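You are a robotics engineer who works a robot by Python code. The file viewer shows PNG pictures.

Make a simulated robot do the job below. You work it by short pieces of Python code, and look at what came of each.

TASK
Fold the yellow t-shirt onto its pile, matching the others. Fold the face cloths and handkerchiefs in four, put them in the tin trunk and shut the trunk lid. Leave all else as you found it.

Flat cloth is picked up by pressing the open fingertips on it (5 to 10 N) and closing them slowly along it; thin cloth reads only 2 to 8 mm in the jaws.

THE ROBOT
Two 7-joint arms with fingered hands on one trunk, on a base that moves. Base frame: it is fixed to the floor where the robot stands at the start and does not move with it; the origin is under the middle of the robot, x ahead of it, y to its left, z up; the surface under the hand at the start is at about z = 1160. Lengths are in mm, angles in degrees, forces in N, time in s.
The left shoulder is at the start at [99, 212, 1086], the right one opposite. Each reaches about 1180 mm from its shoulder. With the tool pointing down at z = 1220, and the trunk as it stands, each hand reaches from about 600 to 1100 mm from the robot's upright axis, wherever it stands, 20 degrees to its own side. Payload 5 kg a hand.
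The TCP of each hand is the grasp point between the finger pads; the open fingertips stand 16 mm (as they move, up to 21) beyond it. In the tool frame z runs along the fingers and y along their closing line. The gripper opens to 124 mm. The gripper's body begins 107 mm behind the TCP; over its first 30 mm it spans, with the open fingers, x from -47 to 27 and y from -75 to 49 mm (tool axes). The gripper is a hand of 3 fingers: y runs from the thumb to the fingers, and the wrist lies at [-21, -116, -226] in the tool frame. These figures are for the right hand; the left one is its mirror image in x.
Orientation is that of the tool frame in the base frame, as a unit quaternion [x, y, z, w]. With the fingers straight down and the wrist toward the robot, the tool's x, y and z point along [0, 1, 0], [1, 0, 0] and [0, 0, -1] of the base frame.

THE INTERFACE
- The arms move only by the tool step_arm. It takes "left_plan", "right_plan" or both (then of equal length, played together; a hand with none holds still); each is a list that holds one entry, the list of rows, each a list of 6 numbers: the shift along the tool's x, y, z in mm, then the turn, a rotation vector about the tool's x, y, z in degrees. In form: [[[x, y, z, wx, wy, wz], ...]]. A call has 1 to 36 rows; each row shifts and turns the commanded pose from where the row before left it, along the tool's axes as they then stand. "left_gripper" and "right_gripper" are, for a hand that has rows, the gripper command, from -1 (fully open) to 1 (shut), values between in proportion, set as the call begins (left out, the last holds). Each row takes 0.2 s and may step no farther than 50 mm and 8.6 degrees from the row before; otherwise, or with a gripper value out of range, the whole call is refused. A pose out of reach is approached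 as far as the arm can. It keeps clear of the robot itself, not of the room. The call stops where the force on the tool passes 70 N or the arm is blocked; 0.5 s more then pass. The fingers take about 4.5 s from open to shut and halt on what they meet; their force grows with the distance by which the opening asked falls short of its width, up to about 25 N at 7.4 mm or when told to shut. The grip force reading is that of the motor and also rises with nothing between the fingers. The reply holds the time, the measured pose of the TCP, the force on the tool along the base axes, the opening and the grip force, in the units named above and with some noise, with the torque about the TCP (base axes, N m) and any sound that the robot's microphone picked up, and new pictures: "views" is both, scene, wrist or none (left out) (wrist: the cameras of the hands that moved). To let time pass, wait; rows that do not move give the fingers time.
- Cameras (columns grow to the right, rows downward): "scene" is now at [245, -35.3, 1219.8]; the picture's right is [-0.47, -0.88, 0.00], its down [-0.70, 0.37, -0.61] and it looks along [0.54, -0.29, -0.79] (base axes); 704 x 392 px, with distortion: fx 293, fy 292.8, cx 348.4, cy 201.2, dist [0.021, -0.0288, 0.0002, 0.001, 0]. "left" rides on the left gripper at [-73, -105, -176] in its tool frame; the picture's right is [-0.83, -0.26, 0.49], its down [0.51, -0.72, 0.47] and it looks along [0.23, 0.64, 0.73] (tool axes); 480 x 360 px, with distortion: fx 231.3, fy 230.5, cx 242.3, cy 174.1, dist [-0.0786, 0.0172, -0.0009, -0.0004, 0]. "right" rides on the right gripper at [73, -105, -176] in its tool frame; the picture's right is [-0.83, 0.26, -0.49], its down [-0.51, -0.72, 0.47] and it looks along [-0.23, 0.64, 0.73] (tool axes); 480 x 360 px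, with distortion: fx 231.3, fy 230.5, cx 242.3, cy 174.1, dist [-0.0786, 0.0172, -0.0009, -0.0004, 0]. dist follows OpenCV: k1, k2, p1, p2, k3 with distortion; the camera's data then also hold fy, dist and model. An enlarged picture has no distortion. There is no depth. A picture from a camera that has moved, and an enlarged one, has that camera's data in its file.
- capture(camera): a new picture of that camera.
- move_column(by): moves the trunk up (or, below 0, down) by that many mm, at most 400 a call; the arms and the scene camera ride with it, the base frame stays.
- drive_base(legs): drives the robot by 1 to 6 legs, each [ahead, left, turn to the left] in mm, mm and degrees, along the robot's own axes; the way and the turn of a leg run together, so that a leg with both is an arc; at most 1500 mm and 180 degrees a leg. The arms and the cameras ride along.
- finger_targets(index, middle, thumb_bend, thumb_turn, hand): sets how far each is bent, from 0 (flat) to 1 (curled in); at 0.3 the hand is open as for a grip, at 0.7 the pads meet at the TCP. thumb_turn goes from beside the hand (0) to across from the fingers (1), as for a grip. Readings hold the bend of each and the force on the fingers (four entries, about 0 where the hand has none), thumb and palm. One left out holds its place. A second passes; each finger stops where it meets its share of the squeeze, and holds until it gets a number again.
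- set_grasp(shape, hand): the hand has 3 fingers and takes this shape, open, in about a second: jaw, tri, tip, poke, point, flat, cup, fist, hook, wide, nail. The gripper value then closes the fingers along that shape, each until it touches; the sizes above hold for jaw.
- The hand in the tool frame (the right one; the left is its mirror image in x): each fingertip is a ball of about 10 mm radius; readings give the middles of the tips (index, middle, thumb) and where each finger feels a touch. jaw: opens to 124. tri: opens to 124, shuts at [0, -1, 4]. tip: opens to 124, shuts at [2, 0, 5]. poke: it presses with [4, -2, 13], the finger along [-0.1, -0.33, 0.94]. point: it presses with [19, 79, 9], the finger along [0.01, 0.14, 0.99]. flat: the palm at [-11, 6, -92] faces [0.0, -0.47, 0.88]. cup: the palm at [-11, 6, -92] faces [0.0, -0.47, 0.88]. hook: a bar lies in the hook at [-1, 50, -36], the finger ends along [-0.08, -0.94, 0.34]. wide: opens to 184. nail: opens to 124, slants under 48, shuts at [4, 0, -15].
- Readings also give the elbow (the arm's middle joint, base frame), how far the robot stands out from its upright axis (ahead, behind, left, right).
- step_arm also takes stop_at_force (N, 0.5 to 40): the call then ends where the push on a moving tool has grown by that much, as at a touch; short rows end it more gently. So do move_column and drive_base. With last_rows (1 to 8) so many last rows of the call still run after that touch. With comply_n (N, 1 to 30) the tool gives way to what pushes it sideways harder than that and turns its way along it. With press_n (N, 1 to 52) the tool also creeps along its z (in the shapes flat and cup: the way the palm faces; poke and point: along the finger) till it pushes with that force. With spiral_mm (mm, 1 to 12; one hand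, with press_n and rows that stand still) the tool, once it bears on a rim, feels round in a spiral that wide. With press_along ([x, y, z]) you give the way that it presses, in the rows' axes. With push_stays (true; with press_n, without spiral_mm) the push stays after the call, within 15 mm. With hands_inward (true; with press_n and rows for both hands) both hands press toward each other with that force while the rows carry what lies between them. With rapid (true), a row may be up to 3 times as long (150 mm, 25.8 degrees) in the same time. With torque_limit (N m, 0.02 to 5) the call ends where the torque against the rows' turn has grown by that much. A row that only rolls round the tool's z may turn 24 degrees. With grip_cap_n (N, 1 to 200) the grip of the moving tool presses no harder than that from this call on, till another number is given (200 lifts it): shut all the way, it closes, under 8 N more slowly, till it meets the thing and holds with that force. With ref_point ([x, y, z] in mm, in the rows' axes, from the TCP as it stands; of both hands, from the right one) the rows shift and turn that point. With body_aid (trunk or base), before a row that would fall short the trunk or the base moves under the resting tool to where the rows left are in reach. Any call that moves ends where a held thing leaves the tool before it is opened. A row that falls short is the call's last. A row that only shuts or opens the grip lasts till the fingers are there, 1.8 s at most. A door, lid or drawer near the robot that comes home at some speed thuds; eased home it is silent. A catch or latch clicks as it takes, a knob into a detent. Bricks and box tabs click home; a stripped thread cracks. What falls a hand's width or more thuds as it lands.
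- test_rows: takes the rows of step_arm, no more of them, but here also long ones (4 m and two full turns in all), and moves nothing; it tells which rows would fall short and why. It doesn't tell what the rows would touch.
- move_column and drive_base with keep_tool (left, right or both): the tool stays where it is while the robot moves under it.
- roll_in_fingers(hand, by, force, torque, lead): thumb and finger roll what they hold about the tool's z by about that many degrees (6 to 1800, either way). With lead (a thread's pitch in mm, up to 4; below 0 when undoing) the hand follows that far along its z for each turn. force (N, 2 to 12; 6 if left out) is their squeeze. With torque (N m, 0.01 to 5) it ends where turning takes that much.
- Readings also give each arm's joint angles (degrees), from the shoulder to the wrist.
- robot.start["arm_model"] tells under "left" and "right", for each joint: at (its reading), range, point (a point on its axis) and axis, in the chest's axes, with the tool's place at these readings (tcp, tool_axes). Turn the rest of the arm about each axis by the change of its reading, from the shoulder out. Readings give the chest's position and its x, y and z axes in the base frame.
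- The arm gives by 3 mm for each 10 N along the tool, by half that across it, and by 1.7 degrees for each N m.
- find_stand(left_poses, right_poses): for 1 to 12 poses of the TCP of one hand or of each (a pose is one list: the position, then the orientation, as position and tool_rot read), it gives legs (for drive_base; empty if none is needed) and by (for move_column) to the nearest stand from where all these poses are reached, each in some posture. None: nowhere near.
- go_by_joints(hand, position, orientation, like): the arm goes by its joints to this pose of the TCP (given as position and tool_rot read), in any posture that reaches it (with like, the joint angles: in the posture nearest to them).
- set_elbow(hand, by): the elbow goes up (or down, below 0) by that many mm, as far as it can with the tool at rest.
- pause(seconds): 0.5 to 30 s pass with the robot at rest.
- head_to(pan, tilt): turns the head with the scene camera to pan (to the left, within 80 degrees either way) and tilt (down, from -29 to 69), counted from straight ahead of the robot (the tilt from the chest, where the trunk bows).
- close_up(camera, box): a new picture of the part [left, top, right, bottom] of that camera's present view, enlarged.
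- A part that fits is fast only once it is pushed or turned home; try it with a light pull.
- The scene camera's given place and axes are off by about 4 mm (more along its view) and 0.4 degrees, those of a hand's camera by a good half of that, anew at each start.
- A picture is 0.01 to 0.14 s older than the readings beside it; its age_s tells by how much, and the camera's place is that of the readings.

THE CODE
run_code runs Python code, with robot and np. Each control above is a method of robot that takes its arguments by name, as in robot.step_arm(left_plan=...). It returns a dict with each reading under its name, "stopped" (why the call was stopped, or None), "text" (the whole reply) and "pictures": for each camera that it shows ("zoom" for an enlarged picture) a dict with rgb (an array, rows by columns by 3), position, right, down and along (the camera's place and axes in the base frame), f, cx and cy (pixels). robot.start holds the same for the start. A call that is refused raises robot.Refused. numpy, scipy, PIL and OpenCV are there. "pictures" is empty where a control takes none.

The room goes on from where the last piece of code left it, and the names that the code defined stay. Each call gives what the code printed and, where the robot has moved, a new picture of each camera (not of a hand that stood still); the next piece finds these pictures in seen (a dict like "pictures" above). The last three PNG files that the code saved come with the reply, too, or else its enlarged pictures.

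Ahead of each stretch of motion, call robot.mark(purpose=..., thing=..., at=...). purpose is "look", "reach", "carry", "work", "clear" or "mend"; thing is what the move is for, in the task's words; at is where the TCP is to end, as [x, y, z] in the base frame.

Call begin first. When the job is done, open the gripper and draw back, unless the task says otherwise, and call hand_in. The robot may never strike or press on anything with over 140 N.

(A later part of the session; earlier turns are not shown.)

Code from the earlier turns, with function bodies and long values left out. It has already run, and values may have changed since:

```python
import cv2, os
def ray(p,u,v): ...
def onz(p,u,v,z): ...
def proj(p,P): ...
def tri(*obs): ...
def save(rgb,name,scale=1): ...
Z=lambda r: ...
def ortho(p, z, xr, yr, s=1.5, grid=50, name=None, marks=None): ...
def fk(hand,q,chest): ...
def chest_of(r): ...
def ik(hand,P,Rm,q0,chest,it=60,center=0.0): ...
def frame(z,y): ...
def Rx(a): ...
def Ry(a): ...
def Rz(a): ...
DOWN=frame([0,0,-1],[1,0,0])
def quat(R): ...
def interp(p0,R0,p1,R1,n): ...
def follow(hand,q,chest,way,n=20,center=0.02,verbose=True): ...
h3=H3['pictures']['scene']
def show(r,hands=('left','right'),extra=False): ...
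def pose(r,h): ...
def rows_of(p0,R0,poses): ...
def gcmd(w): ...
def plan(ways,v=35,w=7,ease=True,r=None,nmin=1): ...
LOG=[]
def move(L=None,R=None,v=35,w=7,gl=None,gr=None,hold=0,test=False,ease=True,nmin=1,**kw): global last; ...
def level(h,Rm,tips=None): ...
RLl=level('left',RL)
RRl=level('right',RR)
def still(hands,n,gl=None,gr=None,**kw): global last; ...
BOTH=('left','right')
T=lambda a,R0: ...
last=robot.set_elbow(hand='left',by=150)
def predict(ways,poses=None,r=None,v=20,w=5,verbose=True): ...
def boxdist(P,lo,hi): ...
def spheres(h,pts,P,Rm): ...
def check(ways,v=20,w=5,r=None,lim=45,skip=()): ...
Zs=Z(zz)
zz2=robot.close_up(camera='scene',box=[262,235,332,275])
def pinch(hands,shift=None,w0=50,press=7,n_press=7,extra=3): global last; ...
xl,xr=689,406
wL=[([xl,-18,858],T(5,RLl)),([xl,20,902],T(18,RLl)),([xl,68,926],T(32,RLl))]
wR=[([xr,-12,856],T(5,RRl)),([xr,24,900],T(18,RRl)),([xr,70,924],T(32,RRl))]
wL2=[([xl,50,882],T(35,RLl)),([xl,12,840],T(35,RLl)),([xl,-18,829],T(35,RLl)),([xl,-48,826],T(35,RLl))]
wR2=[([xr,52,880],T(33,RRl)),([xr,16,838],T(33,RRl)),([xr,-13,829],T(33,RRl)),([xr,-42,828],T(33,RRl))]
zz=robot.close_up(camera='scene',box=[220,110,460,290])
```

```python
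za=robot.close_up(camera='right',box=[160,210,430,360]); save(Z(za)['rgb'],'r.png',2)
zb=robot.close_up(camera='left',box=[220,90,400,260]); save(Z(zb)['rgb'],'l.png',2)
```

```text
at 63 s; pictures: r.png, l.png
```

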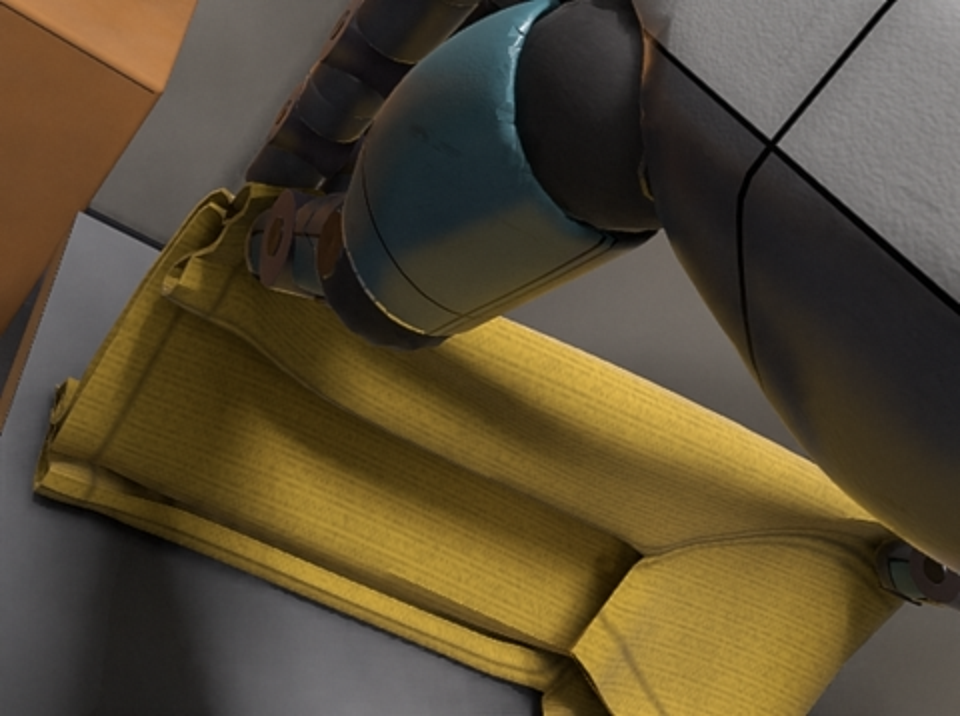

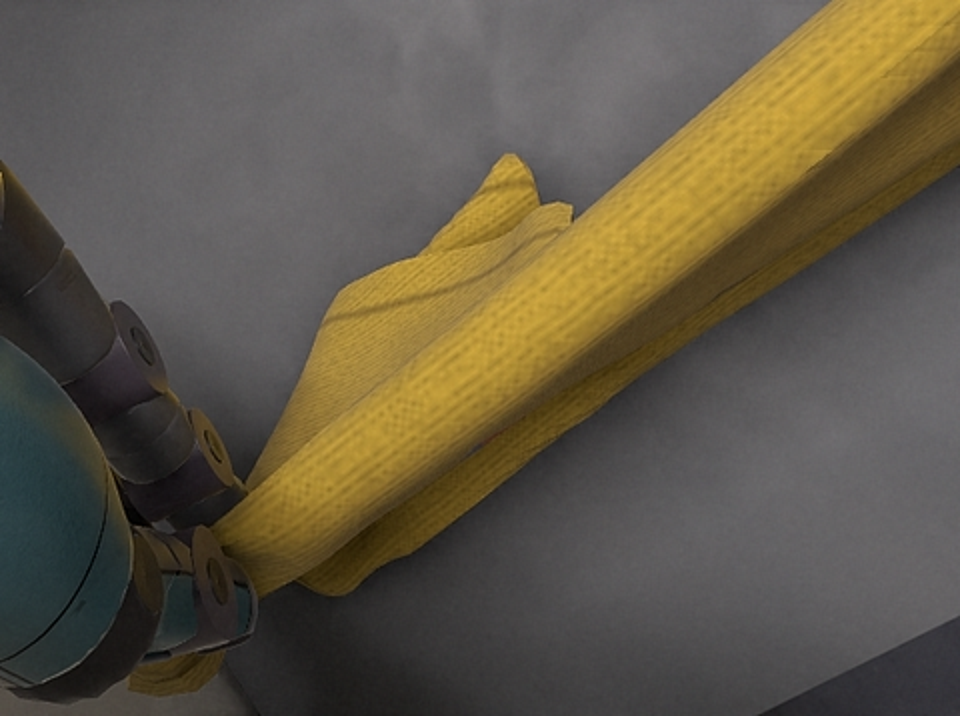

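```python
wL2=[([xl,42,898],T(35,RLl)),([xl,14,855],T(35,RLl)),([xl,-16,833],T(35,RLl)),([xl,-49,828],T(35,RLl))]
wR2=[([xr,45,895],T(33,RRl)),([xr,18,852],T(33,RRl)),([xr,-12,831],T(33,RRl)),([xr,-43,828],T(33,RRl))]
check(dict(left=wL2,right=wR2),lim=60)
robot.mark(purpose="work", thing="yellow t-shirt", at=[406,-43,828])
move(L=wL2,R=wR2,v=13,w=5); show(last)
zz=robot.close_up(camera='scene',box=[220,130,460,290]); save(Z(zz)['rgb'],'s.png',1.5)
```

```text
left 9 rows; end q [ 137.   16. -109.   73.   99.  -69.  -41.] elb [ 384.  260. 1161.] err 0.0 minmargin J1 28 | near: {'wall': (44, 'wrist', 0)}
right 9 rows; end q [ 75.  47. -45. 120. 108. -50. -46.] elb [ 155. -594.  834.] err 0.0 minmargin J4 23 | near: {'tableL': (51, 'thumb', 8)}
  arm-arm (144, 'cam', 'hand', 7)
t 66.5 stopped: None
  left pos [689.5, -48.1, 828.6] F [0.0, 0.3, 0.5] w 0.0 gf 24.5 ff [0.0, 0.0, 0.1, 0.1, 0.0, 0.0]
     q [136.6, 15.9, -108.2, 73.3, 99.4, -69.3, -41.8] elb [384.1, 260.0, 1159.9] tips [[-7.4, 6.2, 5.8], [15.3, 3.5, 3.8], [0.3, -12.3, 4.8]]
  right pos [406.8, -43.2, 827.6] F [0.3, -0.1, -0.1] w 0.0 gf 24.6 ff [0.0, 0.0, 0.1, 0.0, 0.1, 0.0]
     q [74.8, 47.0, -44.5, 119.7, 107.1, -50.4, -45.2] elb [155.0, -594.0, 833.0] tips [[3.9, 5.1, 5.2], [-15.8, 2.4, 5.2], [-2.7, -10.8, 3.1]]
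   left joints allow a turn about the tool's z of : [90.0, -210.0]
   right joints allow a turn about the tool's z of : [170.0, -160.0]
   stops so far : 1
at 67 s; pictures: scene, right, left, s.png
```

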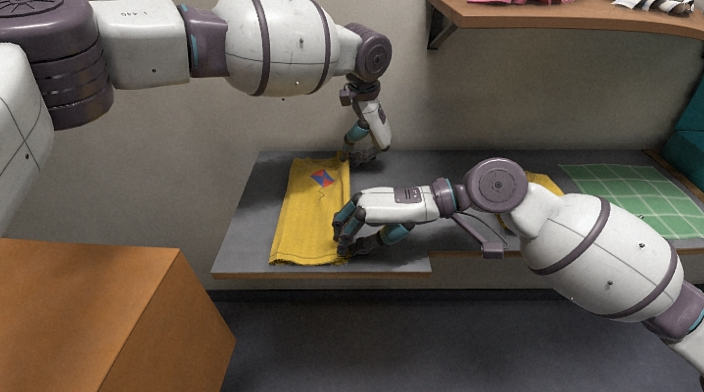

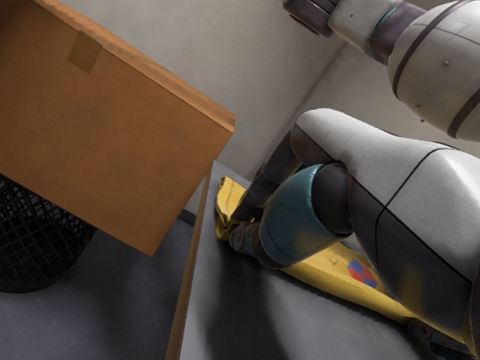

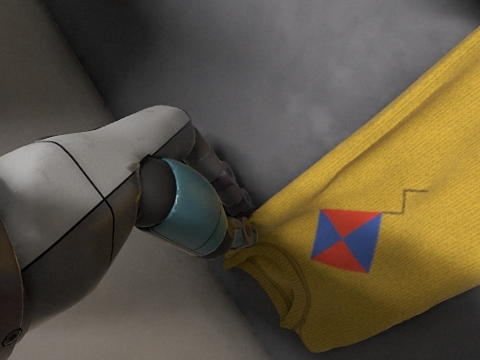

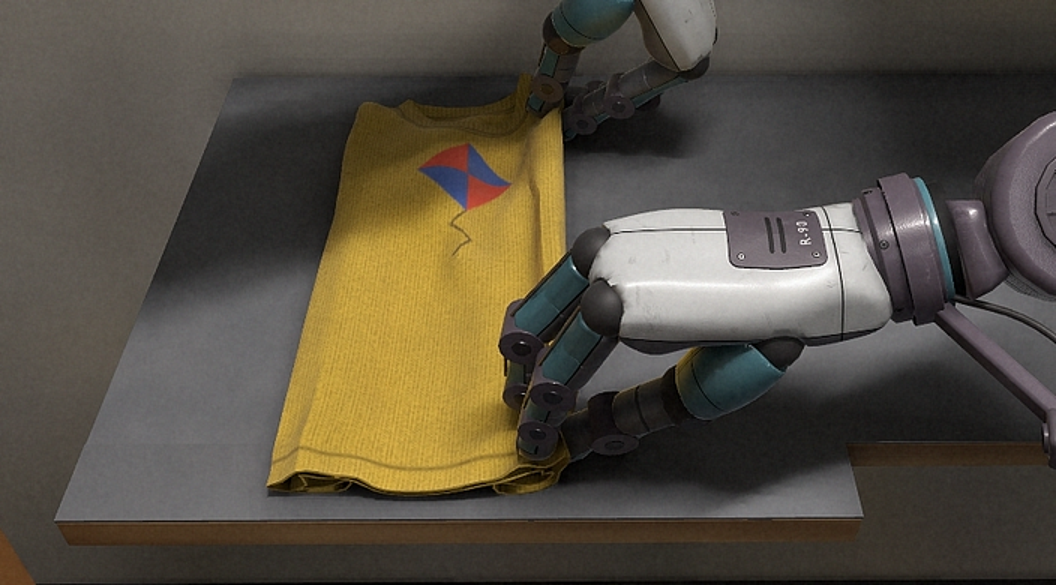

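```python
RL3=level('left',Rx(-7)@Rz(-20)@DOWN); RR3=level('right',Rx(7)@Rz(20)@DOWN)
pl,Rl=pose(last,'left'); pr,Rr=pose(last,'right')
wL=[(pl+[0,-6,10],Rl),(pl+[0,-12,32],Rl),([640,10,900],Rx(10)@Rz(-60)@DOWN),([555,78,868],RL3)]
wR=[(pr+[0,-6,10],Rr),(pr+[0,-12,32],Rr),([460,-60,890],Rx(18)@Rz(60)@DOWN),([555,-32,868],RR3)]
check(dict(left=wL,right=wR),lim=60)
move(L=wL,R=wR,v=[2.4,9,25,25],w=7,test=True)
```

```text
left 20 rows; end q [ 143.   54. -111.  118.   68.  -49.   56.] elb [ 219.  529. 1165.] err 0.0 minmargin J4 26 | near: {'wall': (42, 'wrist', 0)}
right 20 rows; end q [102.  34. -61. 115.  51. -82.  52.] elb [ 305. -505.  935.] err 0.0 minmargin J4 21 | near: {'shelf': (50, 'wrist', 15), 'tableL': (57, 'thumb', 0)}
  arm-arm (34, 'cam', 'cam', 19)
24 rows; every row is in reach
left fingertips at the last pose, as now bent (base frame): [[558.0, 68.0, 862.0], [564.0, 90.0, 861.0], [543.0, 81.0, 862.0]]
right fingertips at the last pose, as now bent (base frame): [[558.0, -26.0, 864.0], [563.0, -45.0, 861.0], [545.0, -38.0, 864.0]]
at 67 s; pictures: scene
```

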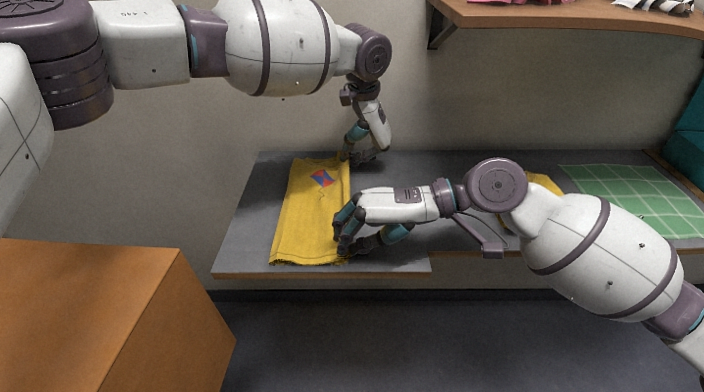

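```python
robot.mark(purpose="clear", thing="yellow t-shirt", at=[555,-32,868])
move(L=wL,R=wR,v=[2.4,9,25,25],w=7,gl=gcmd(58),gr=gcmd(58)); show(last)
zz=robot.close_up(camera='scene',box=[220,130,460,290]); save(Z(zz)['rgb'],'s.png',1.5)
ortho(Z(zz),808,(360,780),(-140,180),s=2.4,grid=20,name='o1.png')
```

```text
t 72.8 stopped: None
  left pos [555.1, 77.7, 867.9] F [-0.1, 0.1, -0.3] w 59.0 gf 0.1 ff [0.1, 0.0, 0.1, 0.0, 0.1, 0.0]
     q [143.8, 54.0, -111.4, 118.2, 67.8, -48.3, 57.0] elb [217.8, 529.0, 1165.0] tips [[-9.0, 38.6, 5.1], [16.5, 38.8, 3.3], [0.3, -40.5, 3.9]]
  right pos [554.3, -32.0, 868.2] F [-0.3, 0.0, -0.2] w 58.5 gf 0.0 ff [0.1, 0.0, 0.1, 0.0, 0.0, 0.1]
     q [101.6, 34.1, -60.0, 115.1, 50.8, -82.7, 51.9] elb [304.0, -504.0, 927.9] tips [[8.1, 37.6, 5.4], [-16.1, 39.0, 5.4], [0.4, -38.9, 5.0]]
   left joints allow a turn about the tool's z of : [210.0, -130.0]
   right joints allow a turn about the tool's z of : [120.0, -210.0]
   stops so far : 1
at 73 s; pictures: scene, right, left, s.png, o1.png
```

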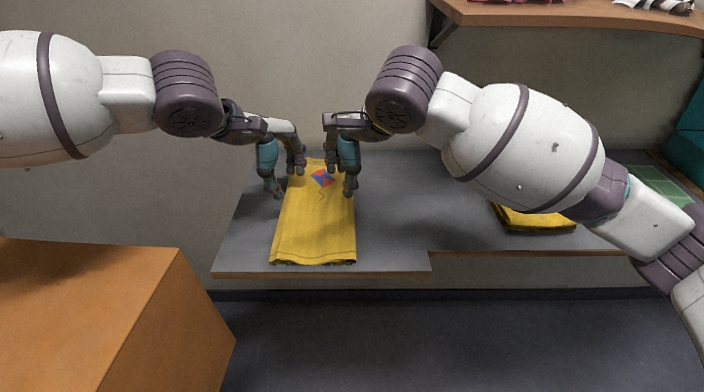

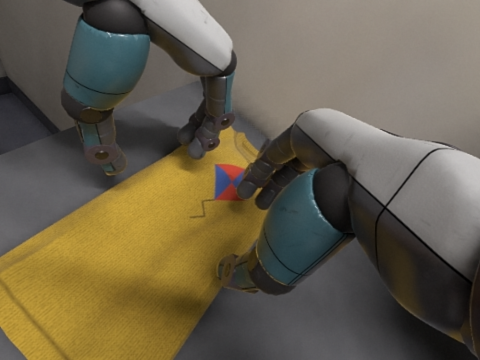

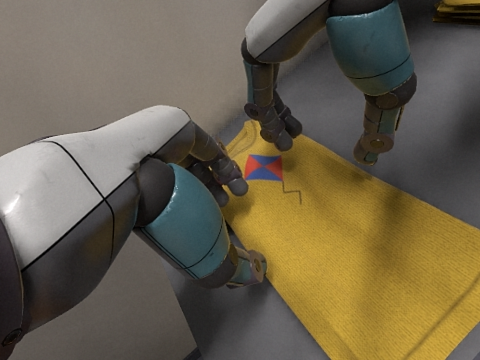

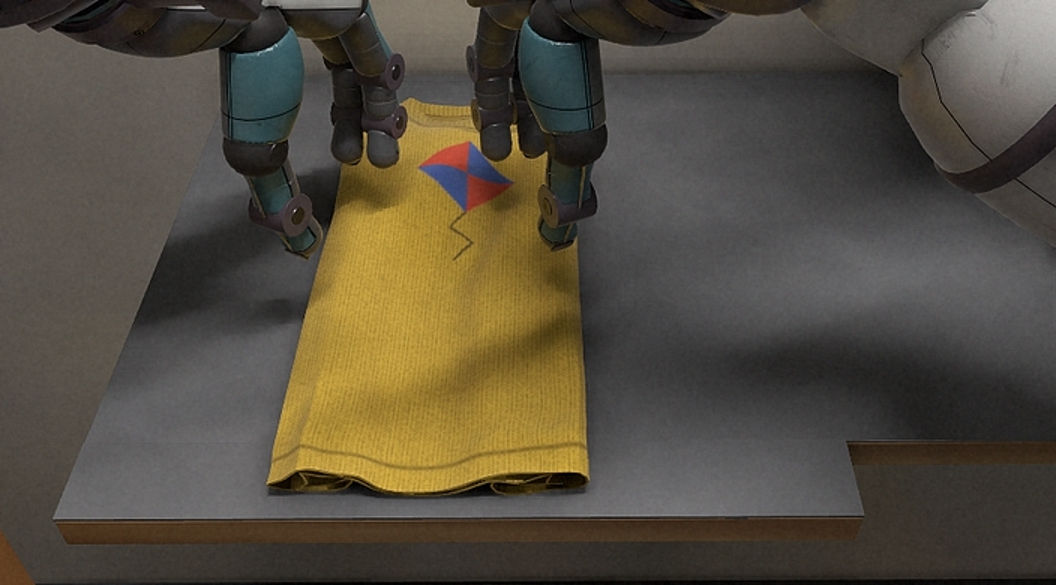

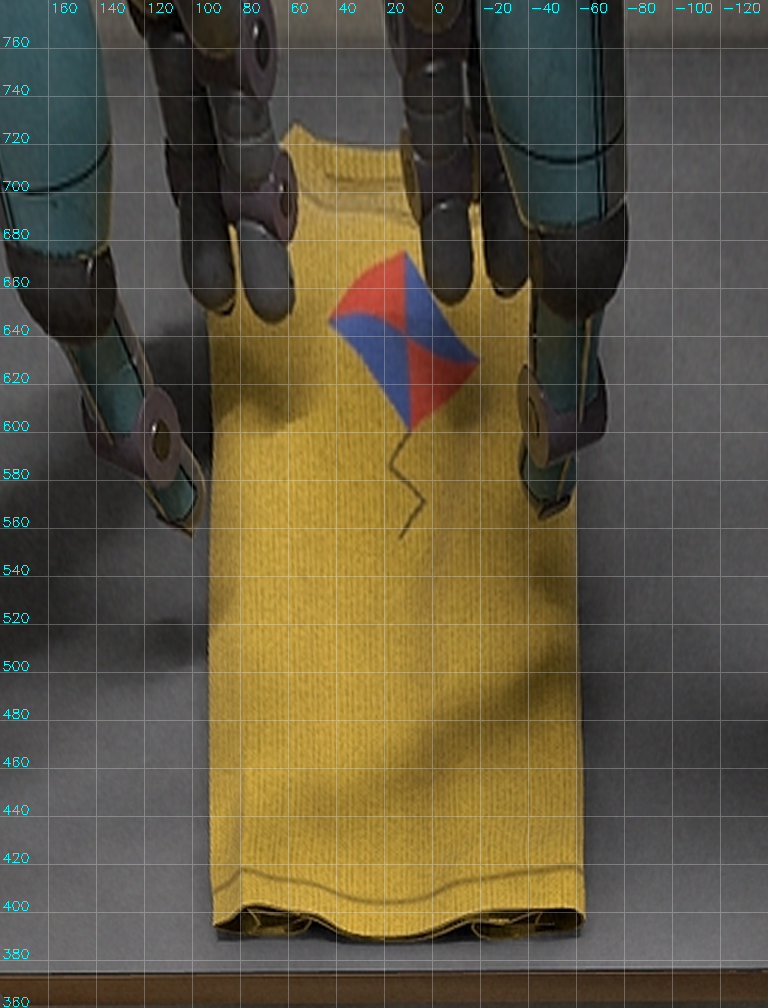

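```python
TIPS={'right':np.array([[8.3,38,5],[-15.8,38.8,4.7],[0,-39.5,4.4]]),'left':np.array([[-8.5,38,5],[16,38.8,4.2],[0,-40,4.2]])}
RL3=level('left',Rx(-6)@Rz(-20)@DOWN); RR3=level('right',Rx(6)@Rz(20)@DOWN)
robot.mark(purpose="reach", thing="yellow t-shirt", at=[555,-36,820])
move(L=[([555,72,830],RL3)],R=[([555,-37,830],RR3)],v=12)
robot.mark(purpose="work", thing="yellow t-shirt", at=[555,-36,818])
pinch(BOTH,w0=58,press=8,n_press=8)
zz=robot.close_up(camera='scene',box=[250,150,390,280]); save(Z(zz)['rgb'],'s.png',1.5)
```

```text
t 76.3 stopped: None
  left pos [555.0, 71.5, 821.2] F [0.1, 0.9, 7.5] w 58.0 gf 0.0 ff [0.0, 0.0, 0.1, 0.1, 0.2, 0.0]
     q [139.0, 52.5, -111.7, 117.6, 61.5, -47.7, 60.3] elb [233.1, 521.1, 1143.0] tips [[-9.0, 38.6, 5.1], [16.3, 37.6, 4.7], [0.3, -40.5, 3.9]]
  right pos [554.7, -35.3, 817.7] F [0.2, 0.1, 7.3] w 58.2 gf 0.0 ff [0.1, 0.1, 0.0, 0.1, 0.0, 0.1]
     q [98.2, 34.8, -62.7, 114.8, 46.2, -79.6, 51.4] elb [290.9, -508.0, 907.1] tips [[8.1, 37.6, 5.4], [-16.3, 39.9, 4.0], [0.4, -38.9, 5.0]]
   left_mean force : [0.36, 0.66, 5.02]
   right_mean force : [0.2, -0.33, 4.14]
   left joints allow a turn about the tool's z of : [210.0, -130.0]
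   right joints allow a turn about the tool's z of : [120.0, -220.0]
   stops so far : 1
t 81.7 stopped: None
  left pos [554.0, 70.2, 820.7] F [1.3, -1.8, 9.1] w 0.0 gf 24.9 ff [0.1, 0.1, 0.1, 0.1, 0.1, 0.1]
     q [138.9, 52.4, -111.5, 117.6, 61.7, -47.7, 60.1] elb [233.1, 521.1, 1143.0] tips [[-10.5, 4.5, 4.7], [16.4, 10.2, 3.9], [3.1, -12.9, 3.7]]
  right pos [554.7, -34.1, 817.2] F [0.4, 2.3, 7.9] w 0.0 gf 24.7 ff [0.1, 0.0, 0.1, 0.0, 0.0, 0.0]
     q [98.1, 34.7, -62.6, 114.8, 46.1, -79.4, 51.5] elb [291.0, -508.0, 906.0] tips [[8.2, 4.4, 5.7], [-15.6, 6.2, 3.3], [0.3, -16.3, 4.4]]
   left_mean force : [0.86, -1.82, 7.99]
   right_mean force : [0.18, 2.26, 8.1]
   left joints allow a turn about the tool's z of : [210.0, -130.0]
   right joints allow a turn about the tool's z of : [120.0, -220.0]
   stops so far : 1
at 82 s; pictures: scene, right, left, s.png
```

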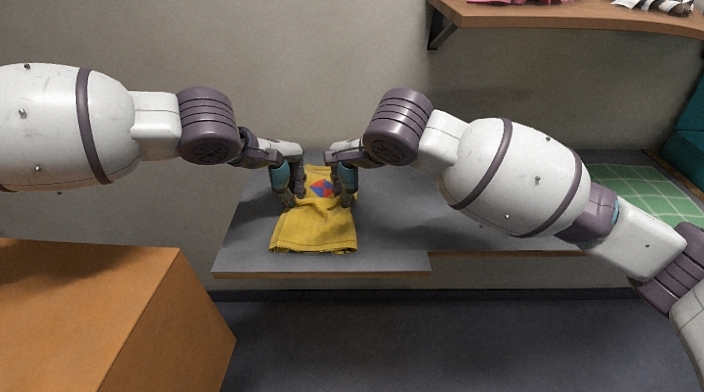

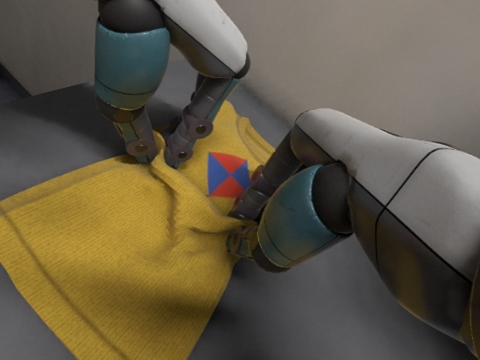

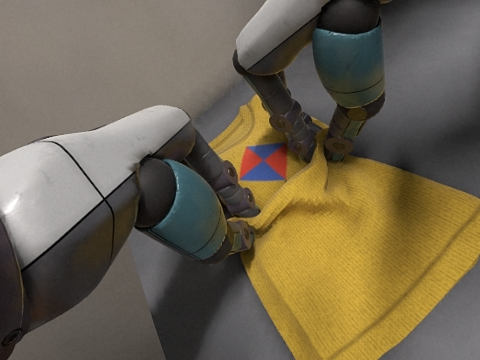

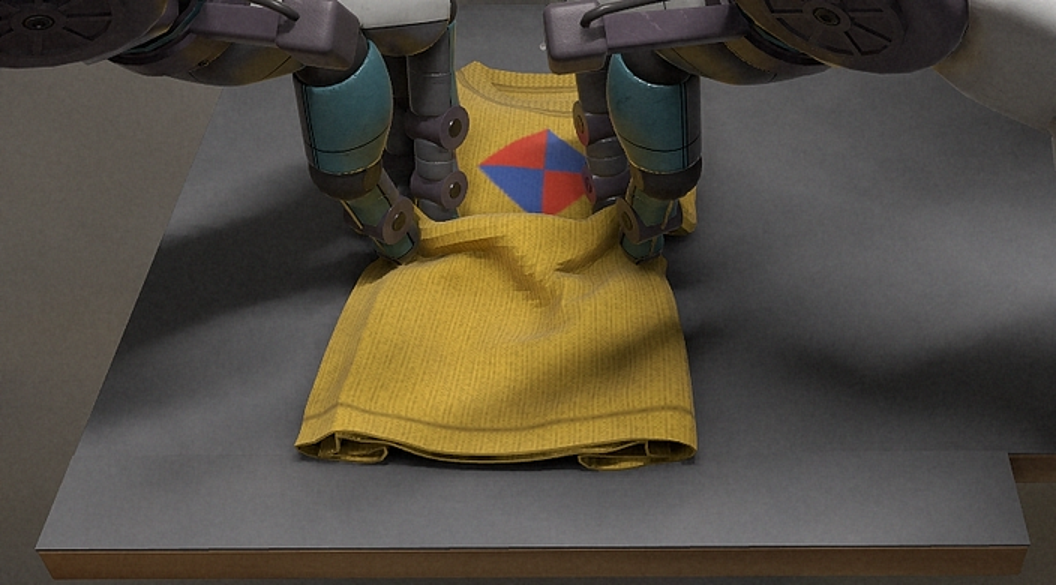

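```python
F=lambda a,R0:Ry(-a)@R0
yl,yr=71,-35
wL=[([554,yl,880],F(3,RL3)),([548,yl,950],F(15,RL3)),([535,yl,1008],F(30,RL3))]
wR=[([554,yr,878],F(3,RR3)),([548,yr,948],F(15,RR3)),([535,yr,1006],F(30,RR3))]
check(dict(left=wL,right=wR),lim=70)
move(L=wL,R=wR,v=15,w=4,test=True)
robot.mark(purpose="carry", thing="yellow t-shirt", at=[535,yr,1006])
move(L=wL,R=wR,v=15,w=4); show(last)
zz=robot.close_up(camera='scene',box=[220,70,420,260]); save(Z(zz)['rgb'],'s.png',1.5)
```

```text
left 11 rows; end q [ 147.   61. -104.  134.   37.  -55.   72.] elb [ 170.  561. 1173.] err 0.0 minmargin J4 10 | near: {}
right 11 rows; end q [107.  37. -60. 131.  29. -84.  56.] elb [ 305. -522.  971.] err 0.0 minmargin J4 13 | near: {'shelf': (67, 'wrist', 3)}
  arm-arm (24, 'cam', 'cam', 0)
14 rows; every row is in reach
left fingertips at the last pose, as now bent (base frame): [[538.0, 59.0, 999.0], [552.0, 82.0, 1005.0], [529.0, 78.0, 993.0]]
right fingertips at the last pose, as now bent (base frame): [[540.0, -25.0, 998.0], [548.0, -46.0, 1004.0], [525.0, -40.0, 990.0]]
  ! left off by 5.1 mm 0.5 deg
  ! right off by 4.6 mm 0.3 deg
t 85.0 stopped: None
  left pos [536.4, 70.6, 1003.1] F [-0.6, -0.6, 0.2] w 0.0 gf 24.8 ff [0.1, 0.0, 0.1, 0.1, 0.0, 0.0]
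     q [146.4, 60.5, -103.7, 133.9, 36.7, -55.4, 71.9] elb [172.0, 560.9, 1169.9] tips [[-10.5, 4.5, 4.7], [15.8, 10.5, 5.1], [3.2, -12.1, 3.5]]
  right pos [535.9, -34.8, 1001.5] F [-0.5, 0.9, -0.4] w 0.0 gf 24.9 ff [0.1, 0.0, 0.0, 0.0, 0.0, 0.0]
     q [106.5, 36.5, -60.1, 130.8, 28.3, -84.3, 55.6] elb [306.0, -521.1, 966.9] tips [[8.2, 4.4, 5.7], [-15.5, 6.5, 4.0], [-0.1, -14.8, 4.1]]
   left joints allow a turn about the tool's z of : [40.0, -100.0]
   right joints allow a turn about the tool's z of : [40.0, -240.0]
   stops so far : 1
at 86 s; pictures: scene, right, left, s.png
```

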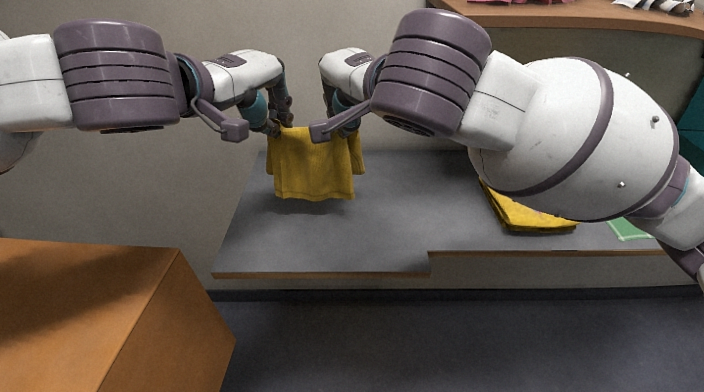

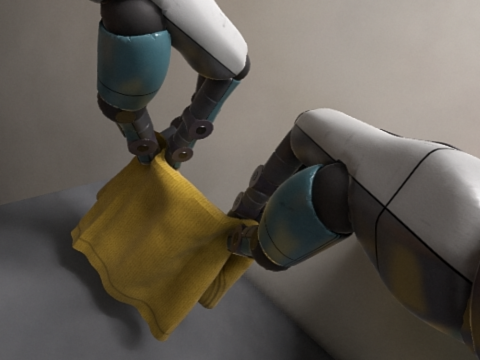

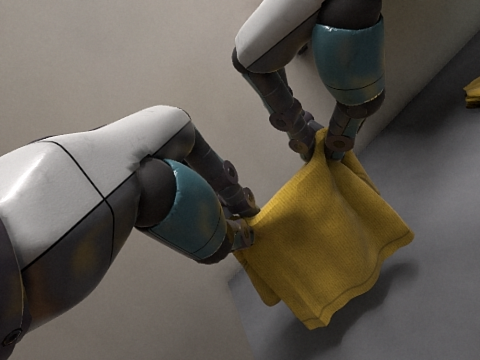

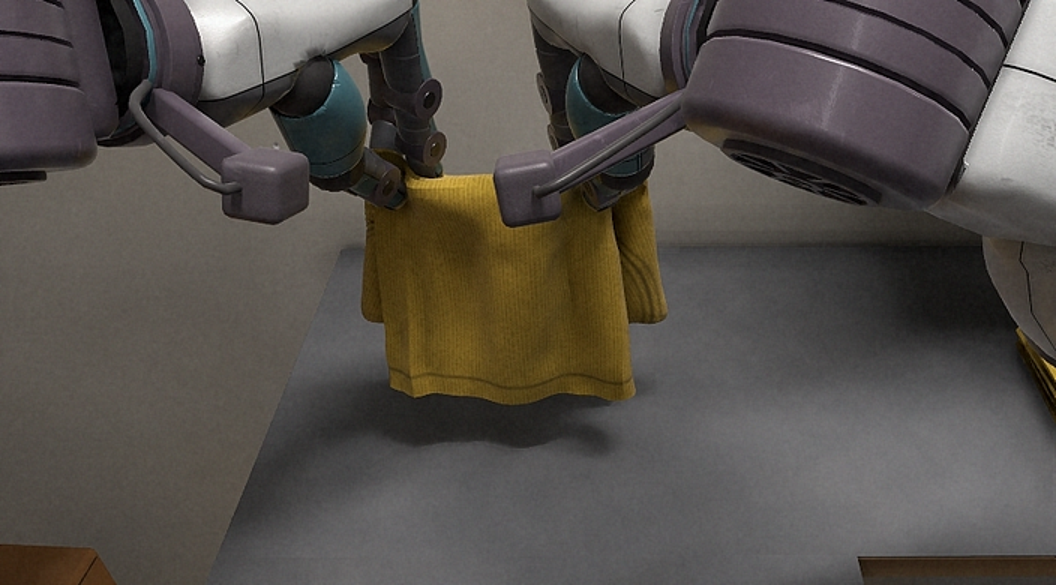

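```python
s=Z(zz)
za=robot.close_up(camera='right',box=[60,140,280,350]); Zr=Z(za); save(Zr['rgb'],'r.png',2.5)
zb=robot.close_up(camera='left',box=[220,130,430,340]); Zl=Z(zb); save(Zl['rgb'],'l.png',2.5)
r_=seen['right']; l_=seen['left']
print('hem R',tri((s,634/1.5,395/1.5),(r_,163,340),(l_,413,236)))
print('hem L',tri((s,392/1.5,388/1.5),(r_,73,247),(l_,310,329)))
print('shoulder R',tri((s,666/1.5,320/1.5),(r_,211,307)))
print('shoulder L',tri((s,364/1.5,320/1.5),(l_,270,305)))
```

```text
hem R (array([513.7, -59.5, 850.3]), [2.9, 3.6, 2.3])
hem L (array([524. ,  93.3, 845. ]), [4.7, 12.0, 7.4])
shoulder R (array([567. , -82.2, 872. ]), [0.9, 0.9])
shoulder L (array([580.7, 122.3, 862.6]), [0.4, 0.4])
at 86 s; pictures: r.png, l.png
```

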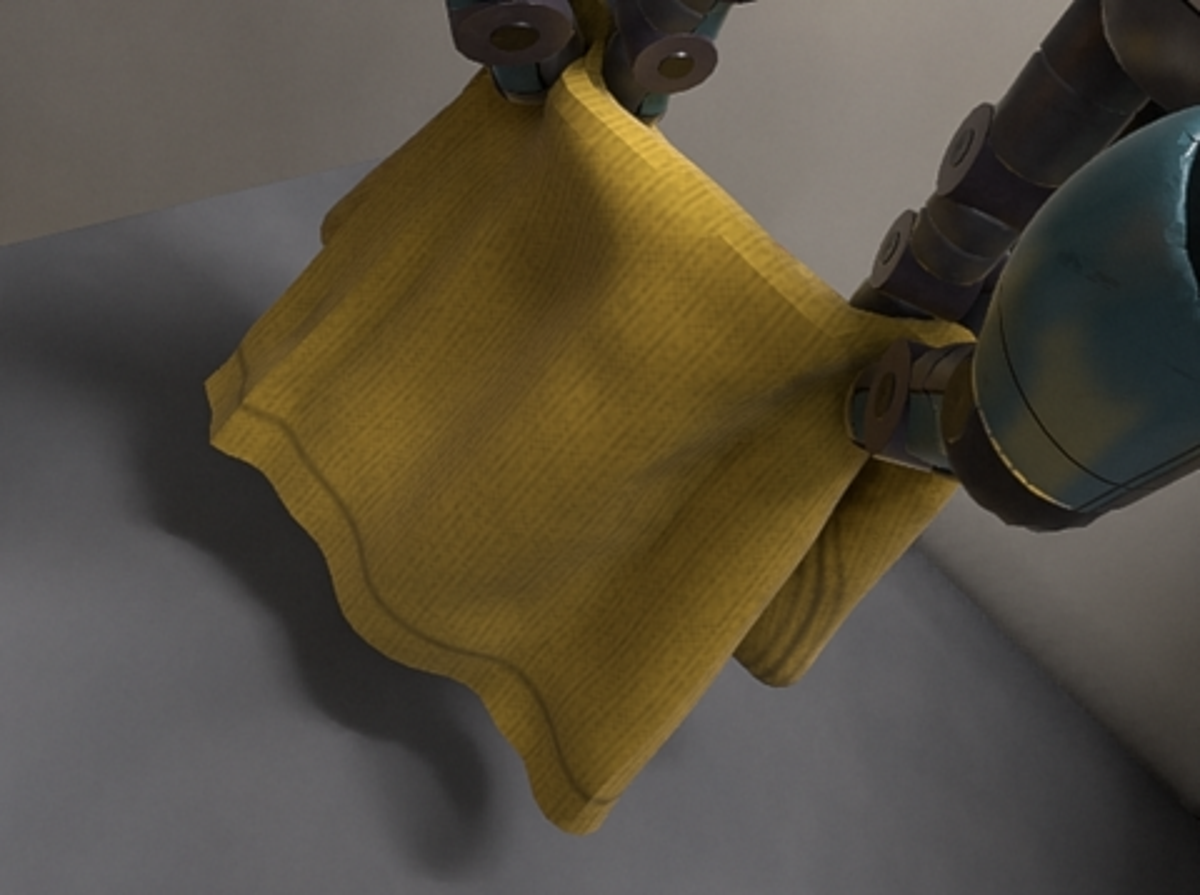

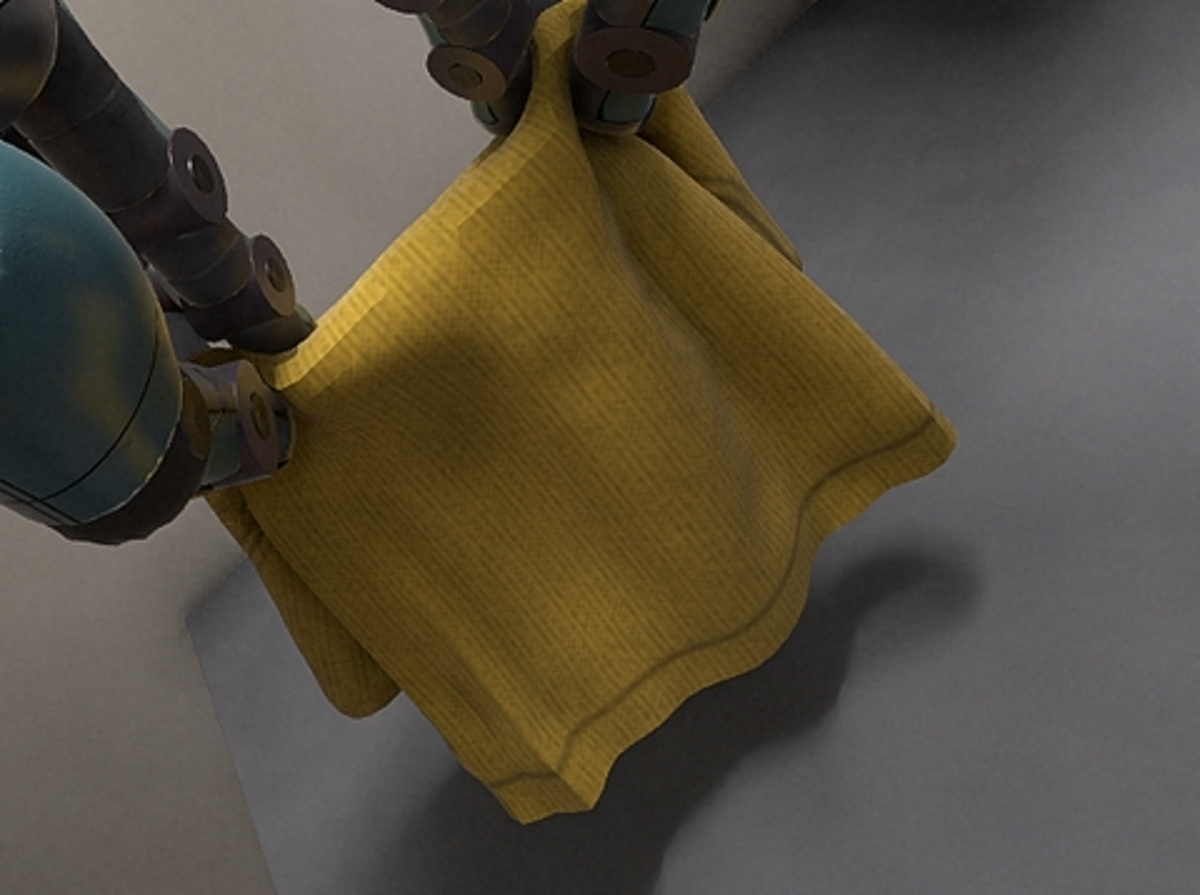

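```python
robot.mark(purpose="carry", thing="yellow t-shirt", at=[426,-474,1002])
last=robot.drive_base(legs=[[-110,-439,0]]); show(last,extra=True)
zz=robot.close_up(camera='scene',box=[220,70,420,260]); save(Z(zz)['rgb'],'s.png',1.5)
```

```text
t 92.7 stopped: stopped in leg 1: the robot was blocked (the scanner: something stands in the base's way); the commanded pose is now the measured one
  left pos [496.4, -92.7, 1002.8] F [-0.6, -0.4, 0.1] w 0.0 gf 24.7 ff [0.0, 0.1, 0.0, 0.1, 0.0, 0.0]
     q [146.4, 60.5, -103.7, 133.9, 36.7, -55.4, 71.9] elb [133.1, 398.0, 1170.1] tips [[-10.5, 4.5, 4.7], [15.8, 10.5, 5.1], [3.2, -12.1, 3.5]]
  right pos [495.6, -198.2, 1001.6] F [-0.3, 0.7, -0.5] w 0.0 gf 24.6 ff [0.0, 0.1, 0.1, 0.0, 0.0, 0.0]
     q [106.5, 36.5, -60.1, 130.8, 28.4, -84.4, 55.6] elb [264.8, -684.0, 967.0] tips [[8.2, 4.4, 5.7], [-15.5, 6.5, 4.0], [-0.1, -14.8, 4.1]]
   stops so far : 2
   stopped in leg 1 : the robot was blocked (the scanner: something stands in the base's way); the commanded pose is now the measured one
  base [-217.7, -214.6, -0.1] chest [-136.3, -212.8, 1097.5] [0.807, -0.0005, -0.5905] travel [-274.0, 289.0]
at 93 s; pictures: scene, right, left, s.png
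```

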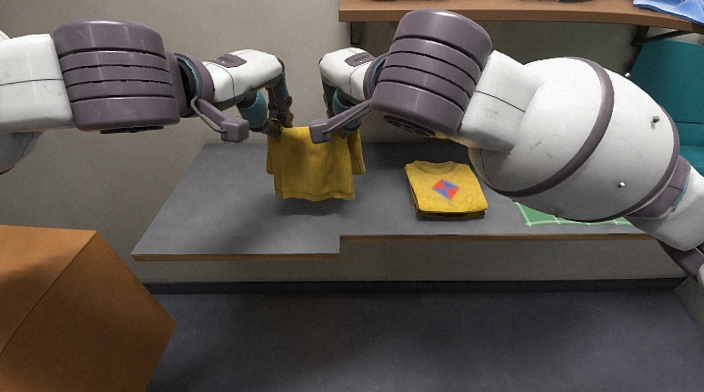

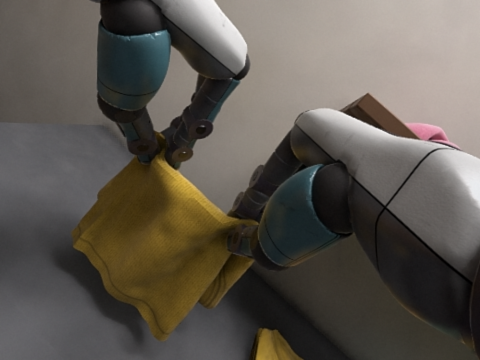

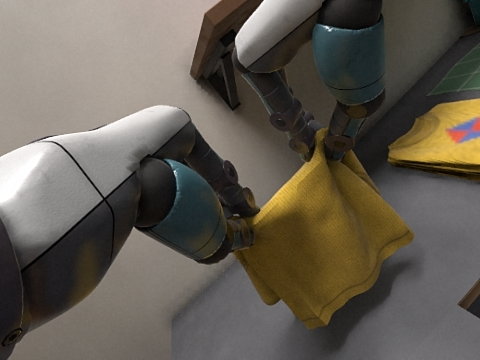

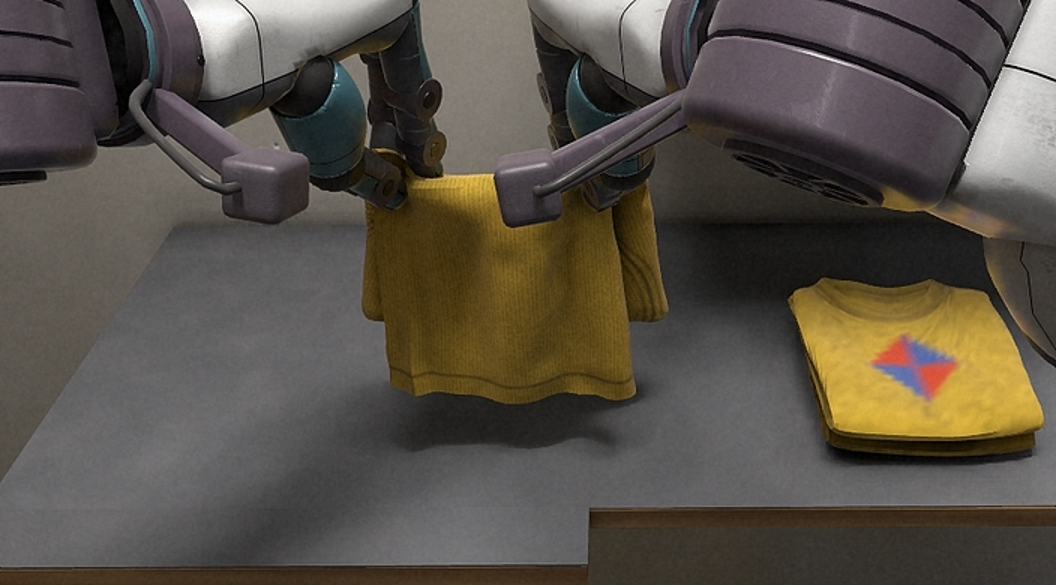

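```python
print(last['text'][-500:])
robot.mark(purpose="look", thing="what stands in the base's way", at=[496,-198,1002])
last=robot.head_to(pan=-60,tilt=60); save(last['pictures']['scene']['rgb'],'s.png',2)
save(h3['rgb'],'h3.png',2)
```

```text
1, 130.8, 28.4, -84.4, 55.6]
right_elbow: [264.8, -684.0, 967.0]
trunk travel left (down, up): [-274.0, 289.0]
robot x, y, heading: [-217.7, -214.6, -0.1]
stands out: [760.0, 300.0, 690.0, 560.0]
chest position: [-136.3, -212.8, 1097.5]
chest axes: [[0.807, -0.0005, -0.5905], [0.0006, 1.0, 0.0], [0.5905, -0.0003, 0.807]]
head pan, tilt: [0.1, 42.1]
stops so far: 2
stopped in leg 1: the robot was blocked (the scanner: something stands in the base's way); the commanded pose is now the measured one
at 94 s; pictures: scene, s.png, h3.png
```

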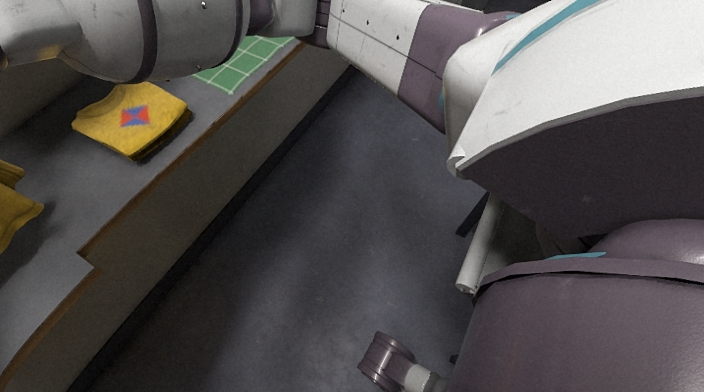

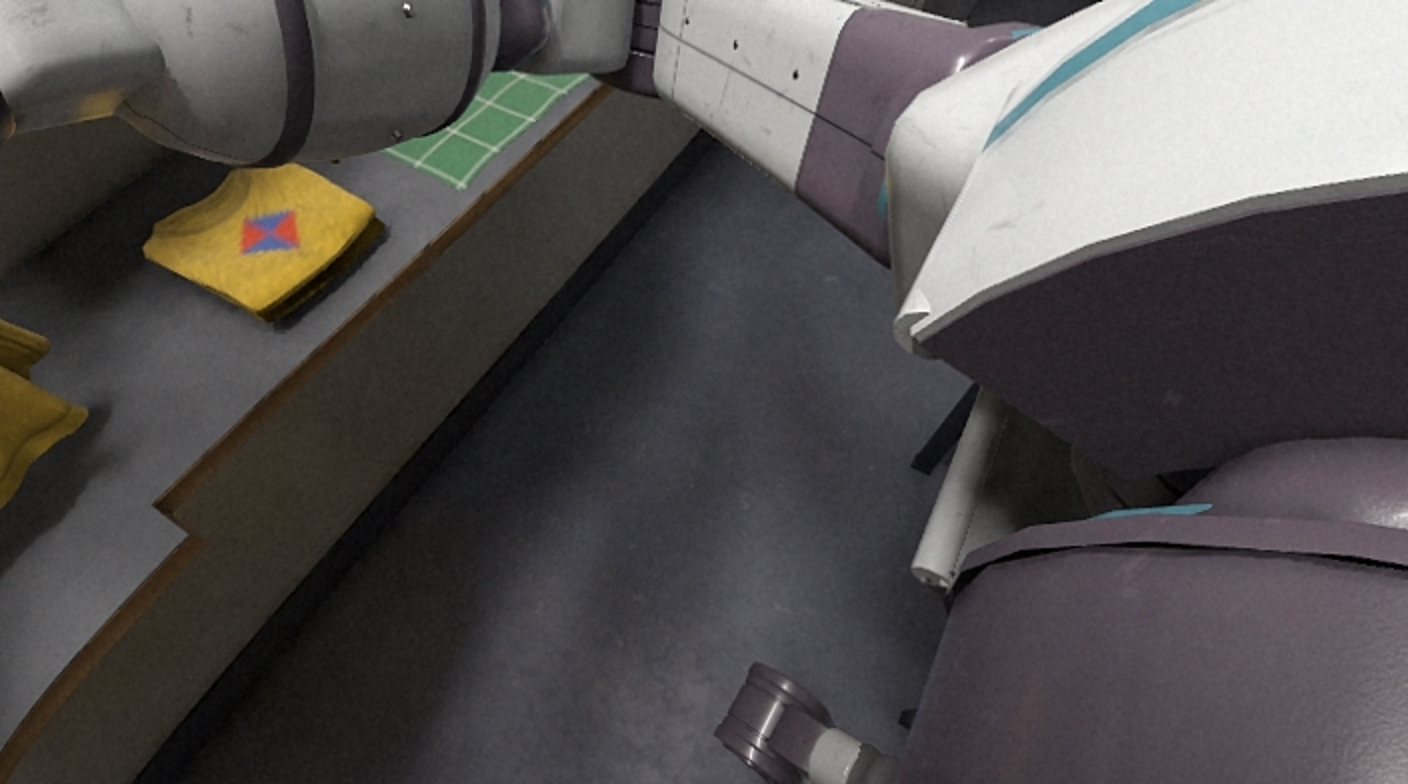

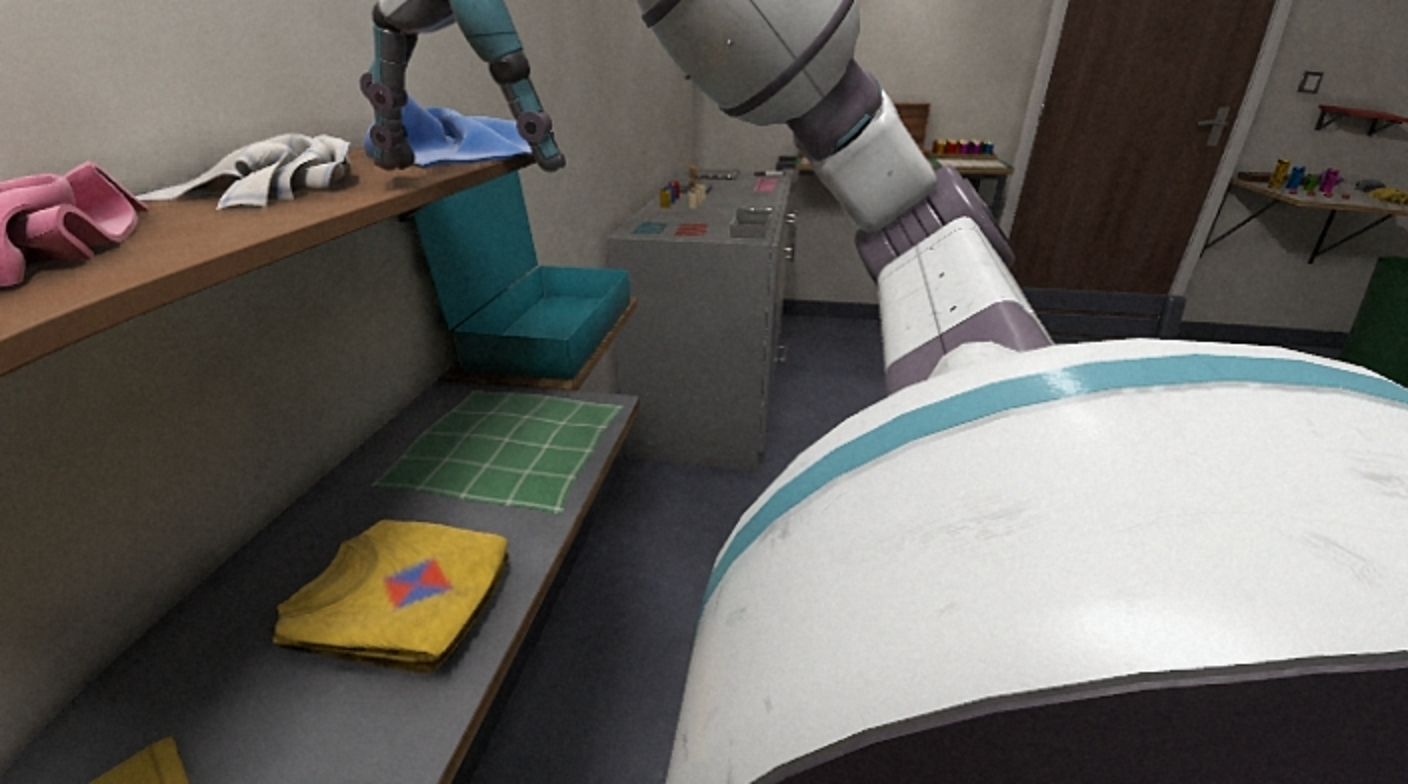

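```python
H4=last['pictures']['scene']
print(onz(H4,460,235,0),onz(H4,452,361,0))
print(sorted(os.listdir('.')))
```

```text
[-177.8 -972.1    0. ] [-316.9 -483.6    0. ]
['.link', '.mark', '.new', '.shown', 'a.png', 'b.png', 'c.png', 'cmp.png', 'h1.png', 'h3.png', 'hem.png', 'l.png', 'now.json', 'o1.png', 'o2.png', 'p1.png', 'p2.png', 'pics', 'printed.txt', 'r.png', 's.png']
at 94 s; pictures: none, as the robot has not moved
```

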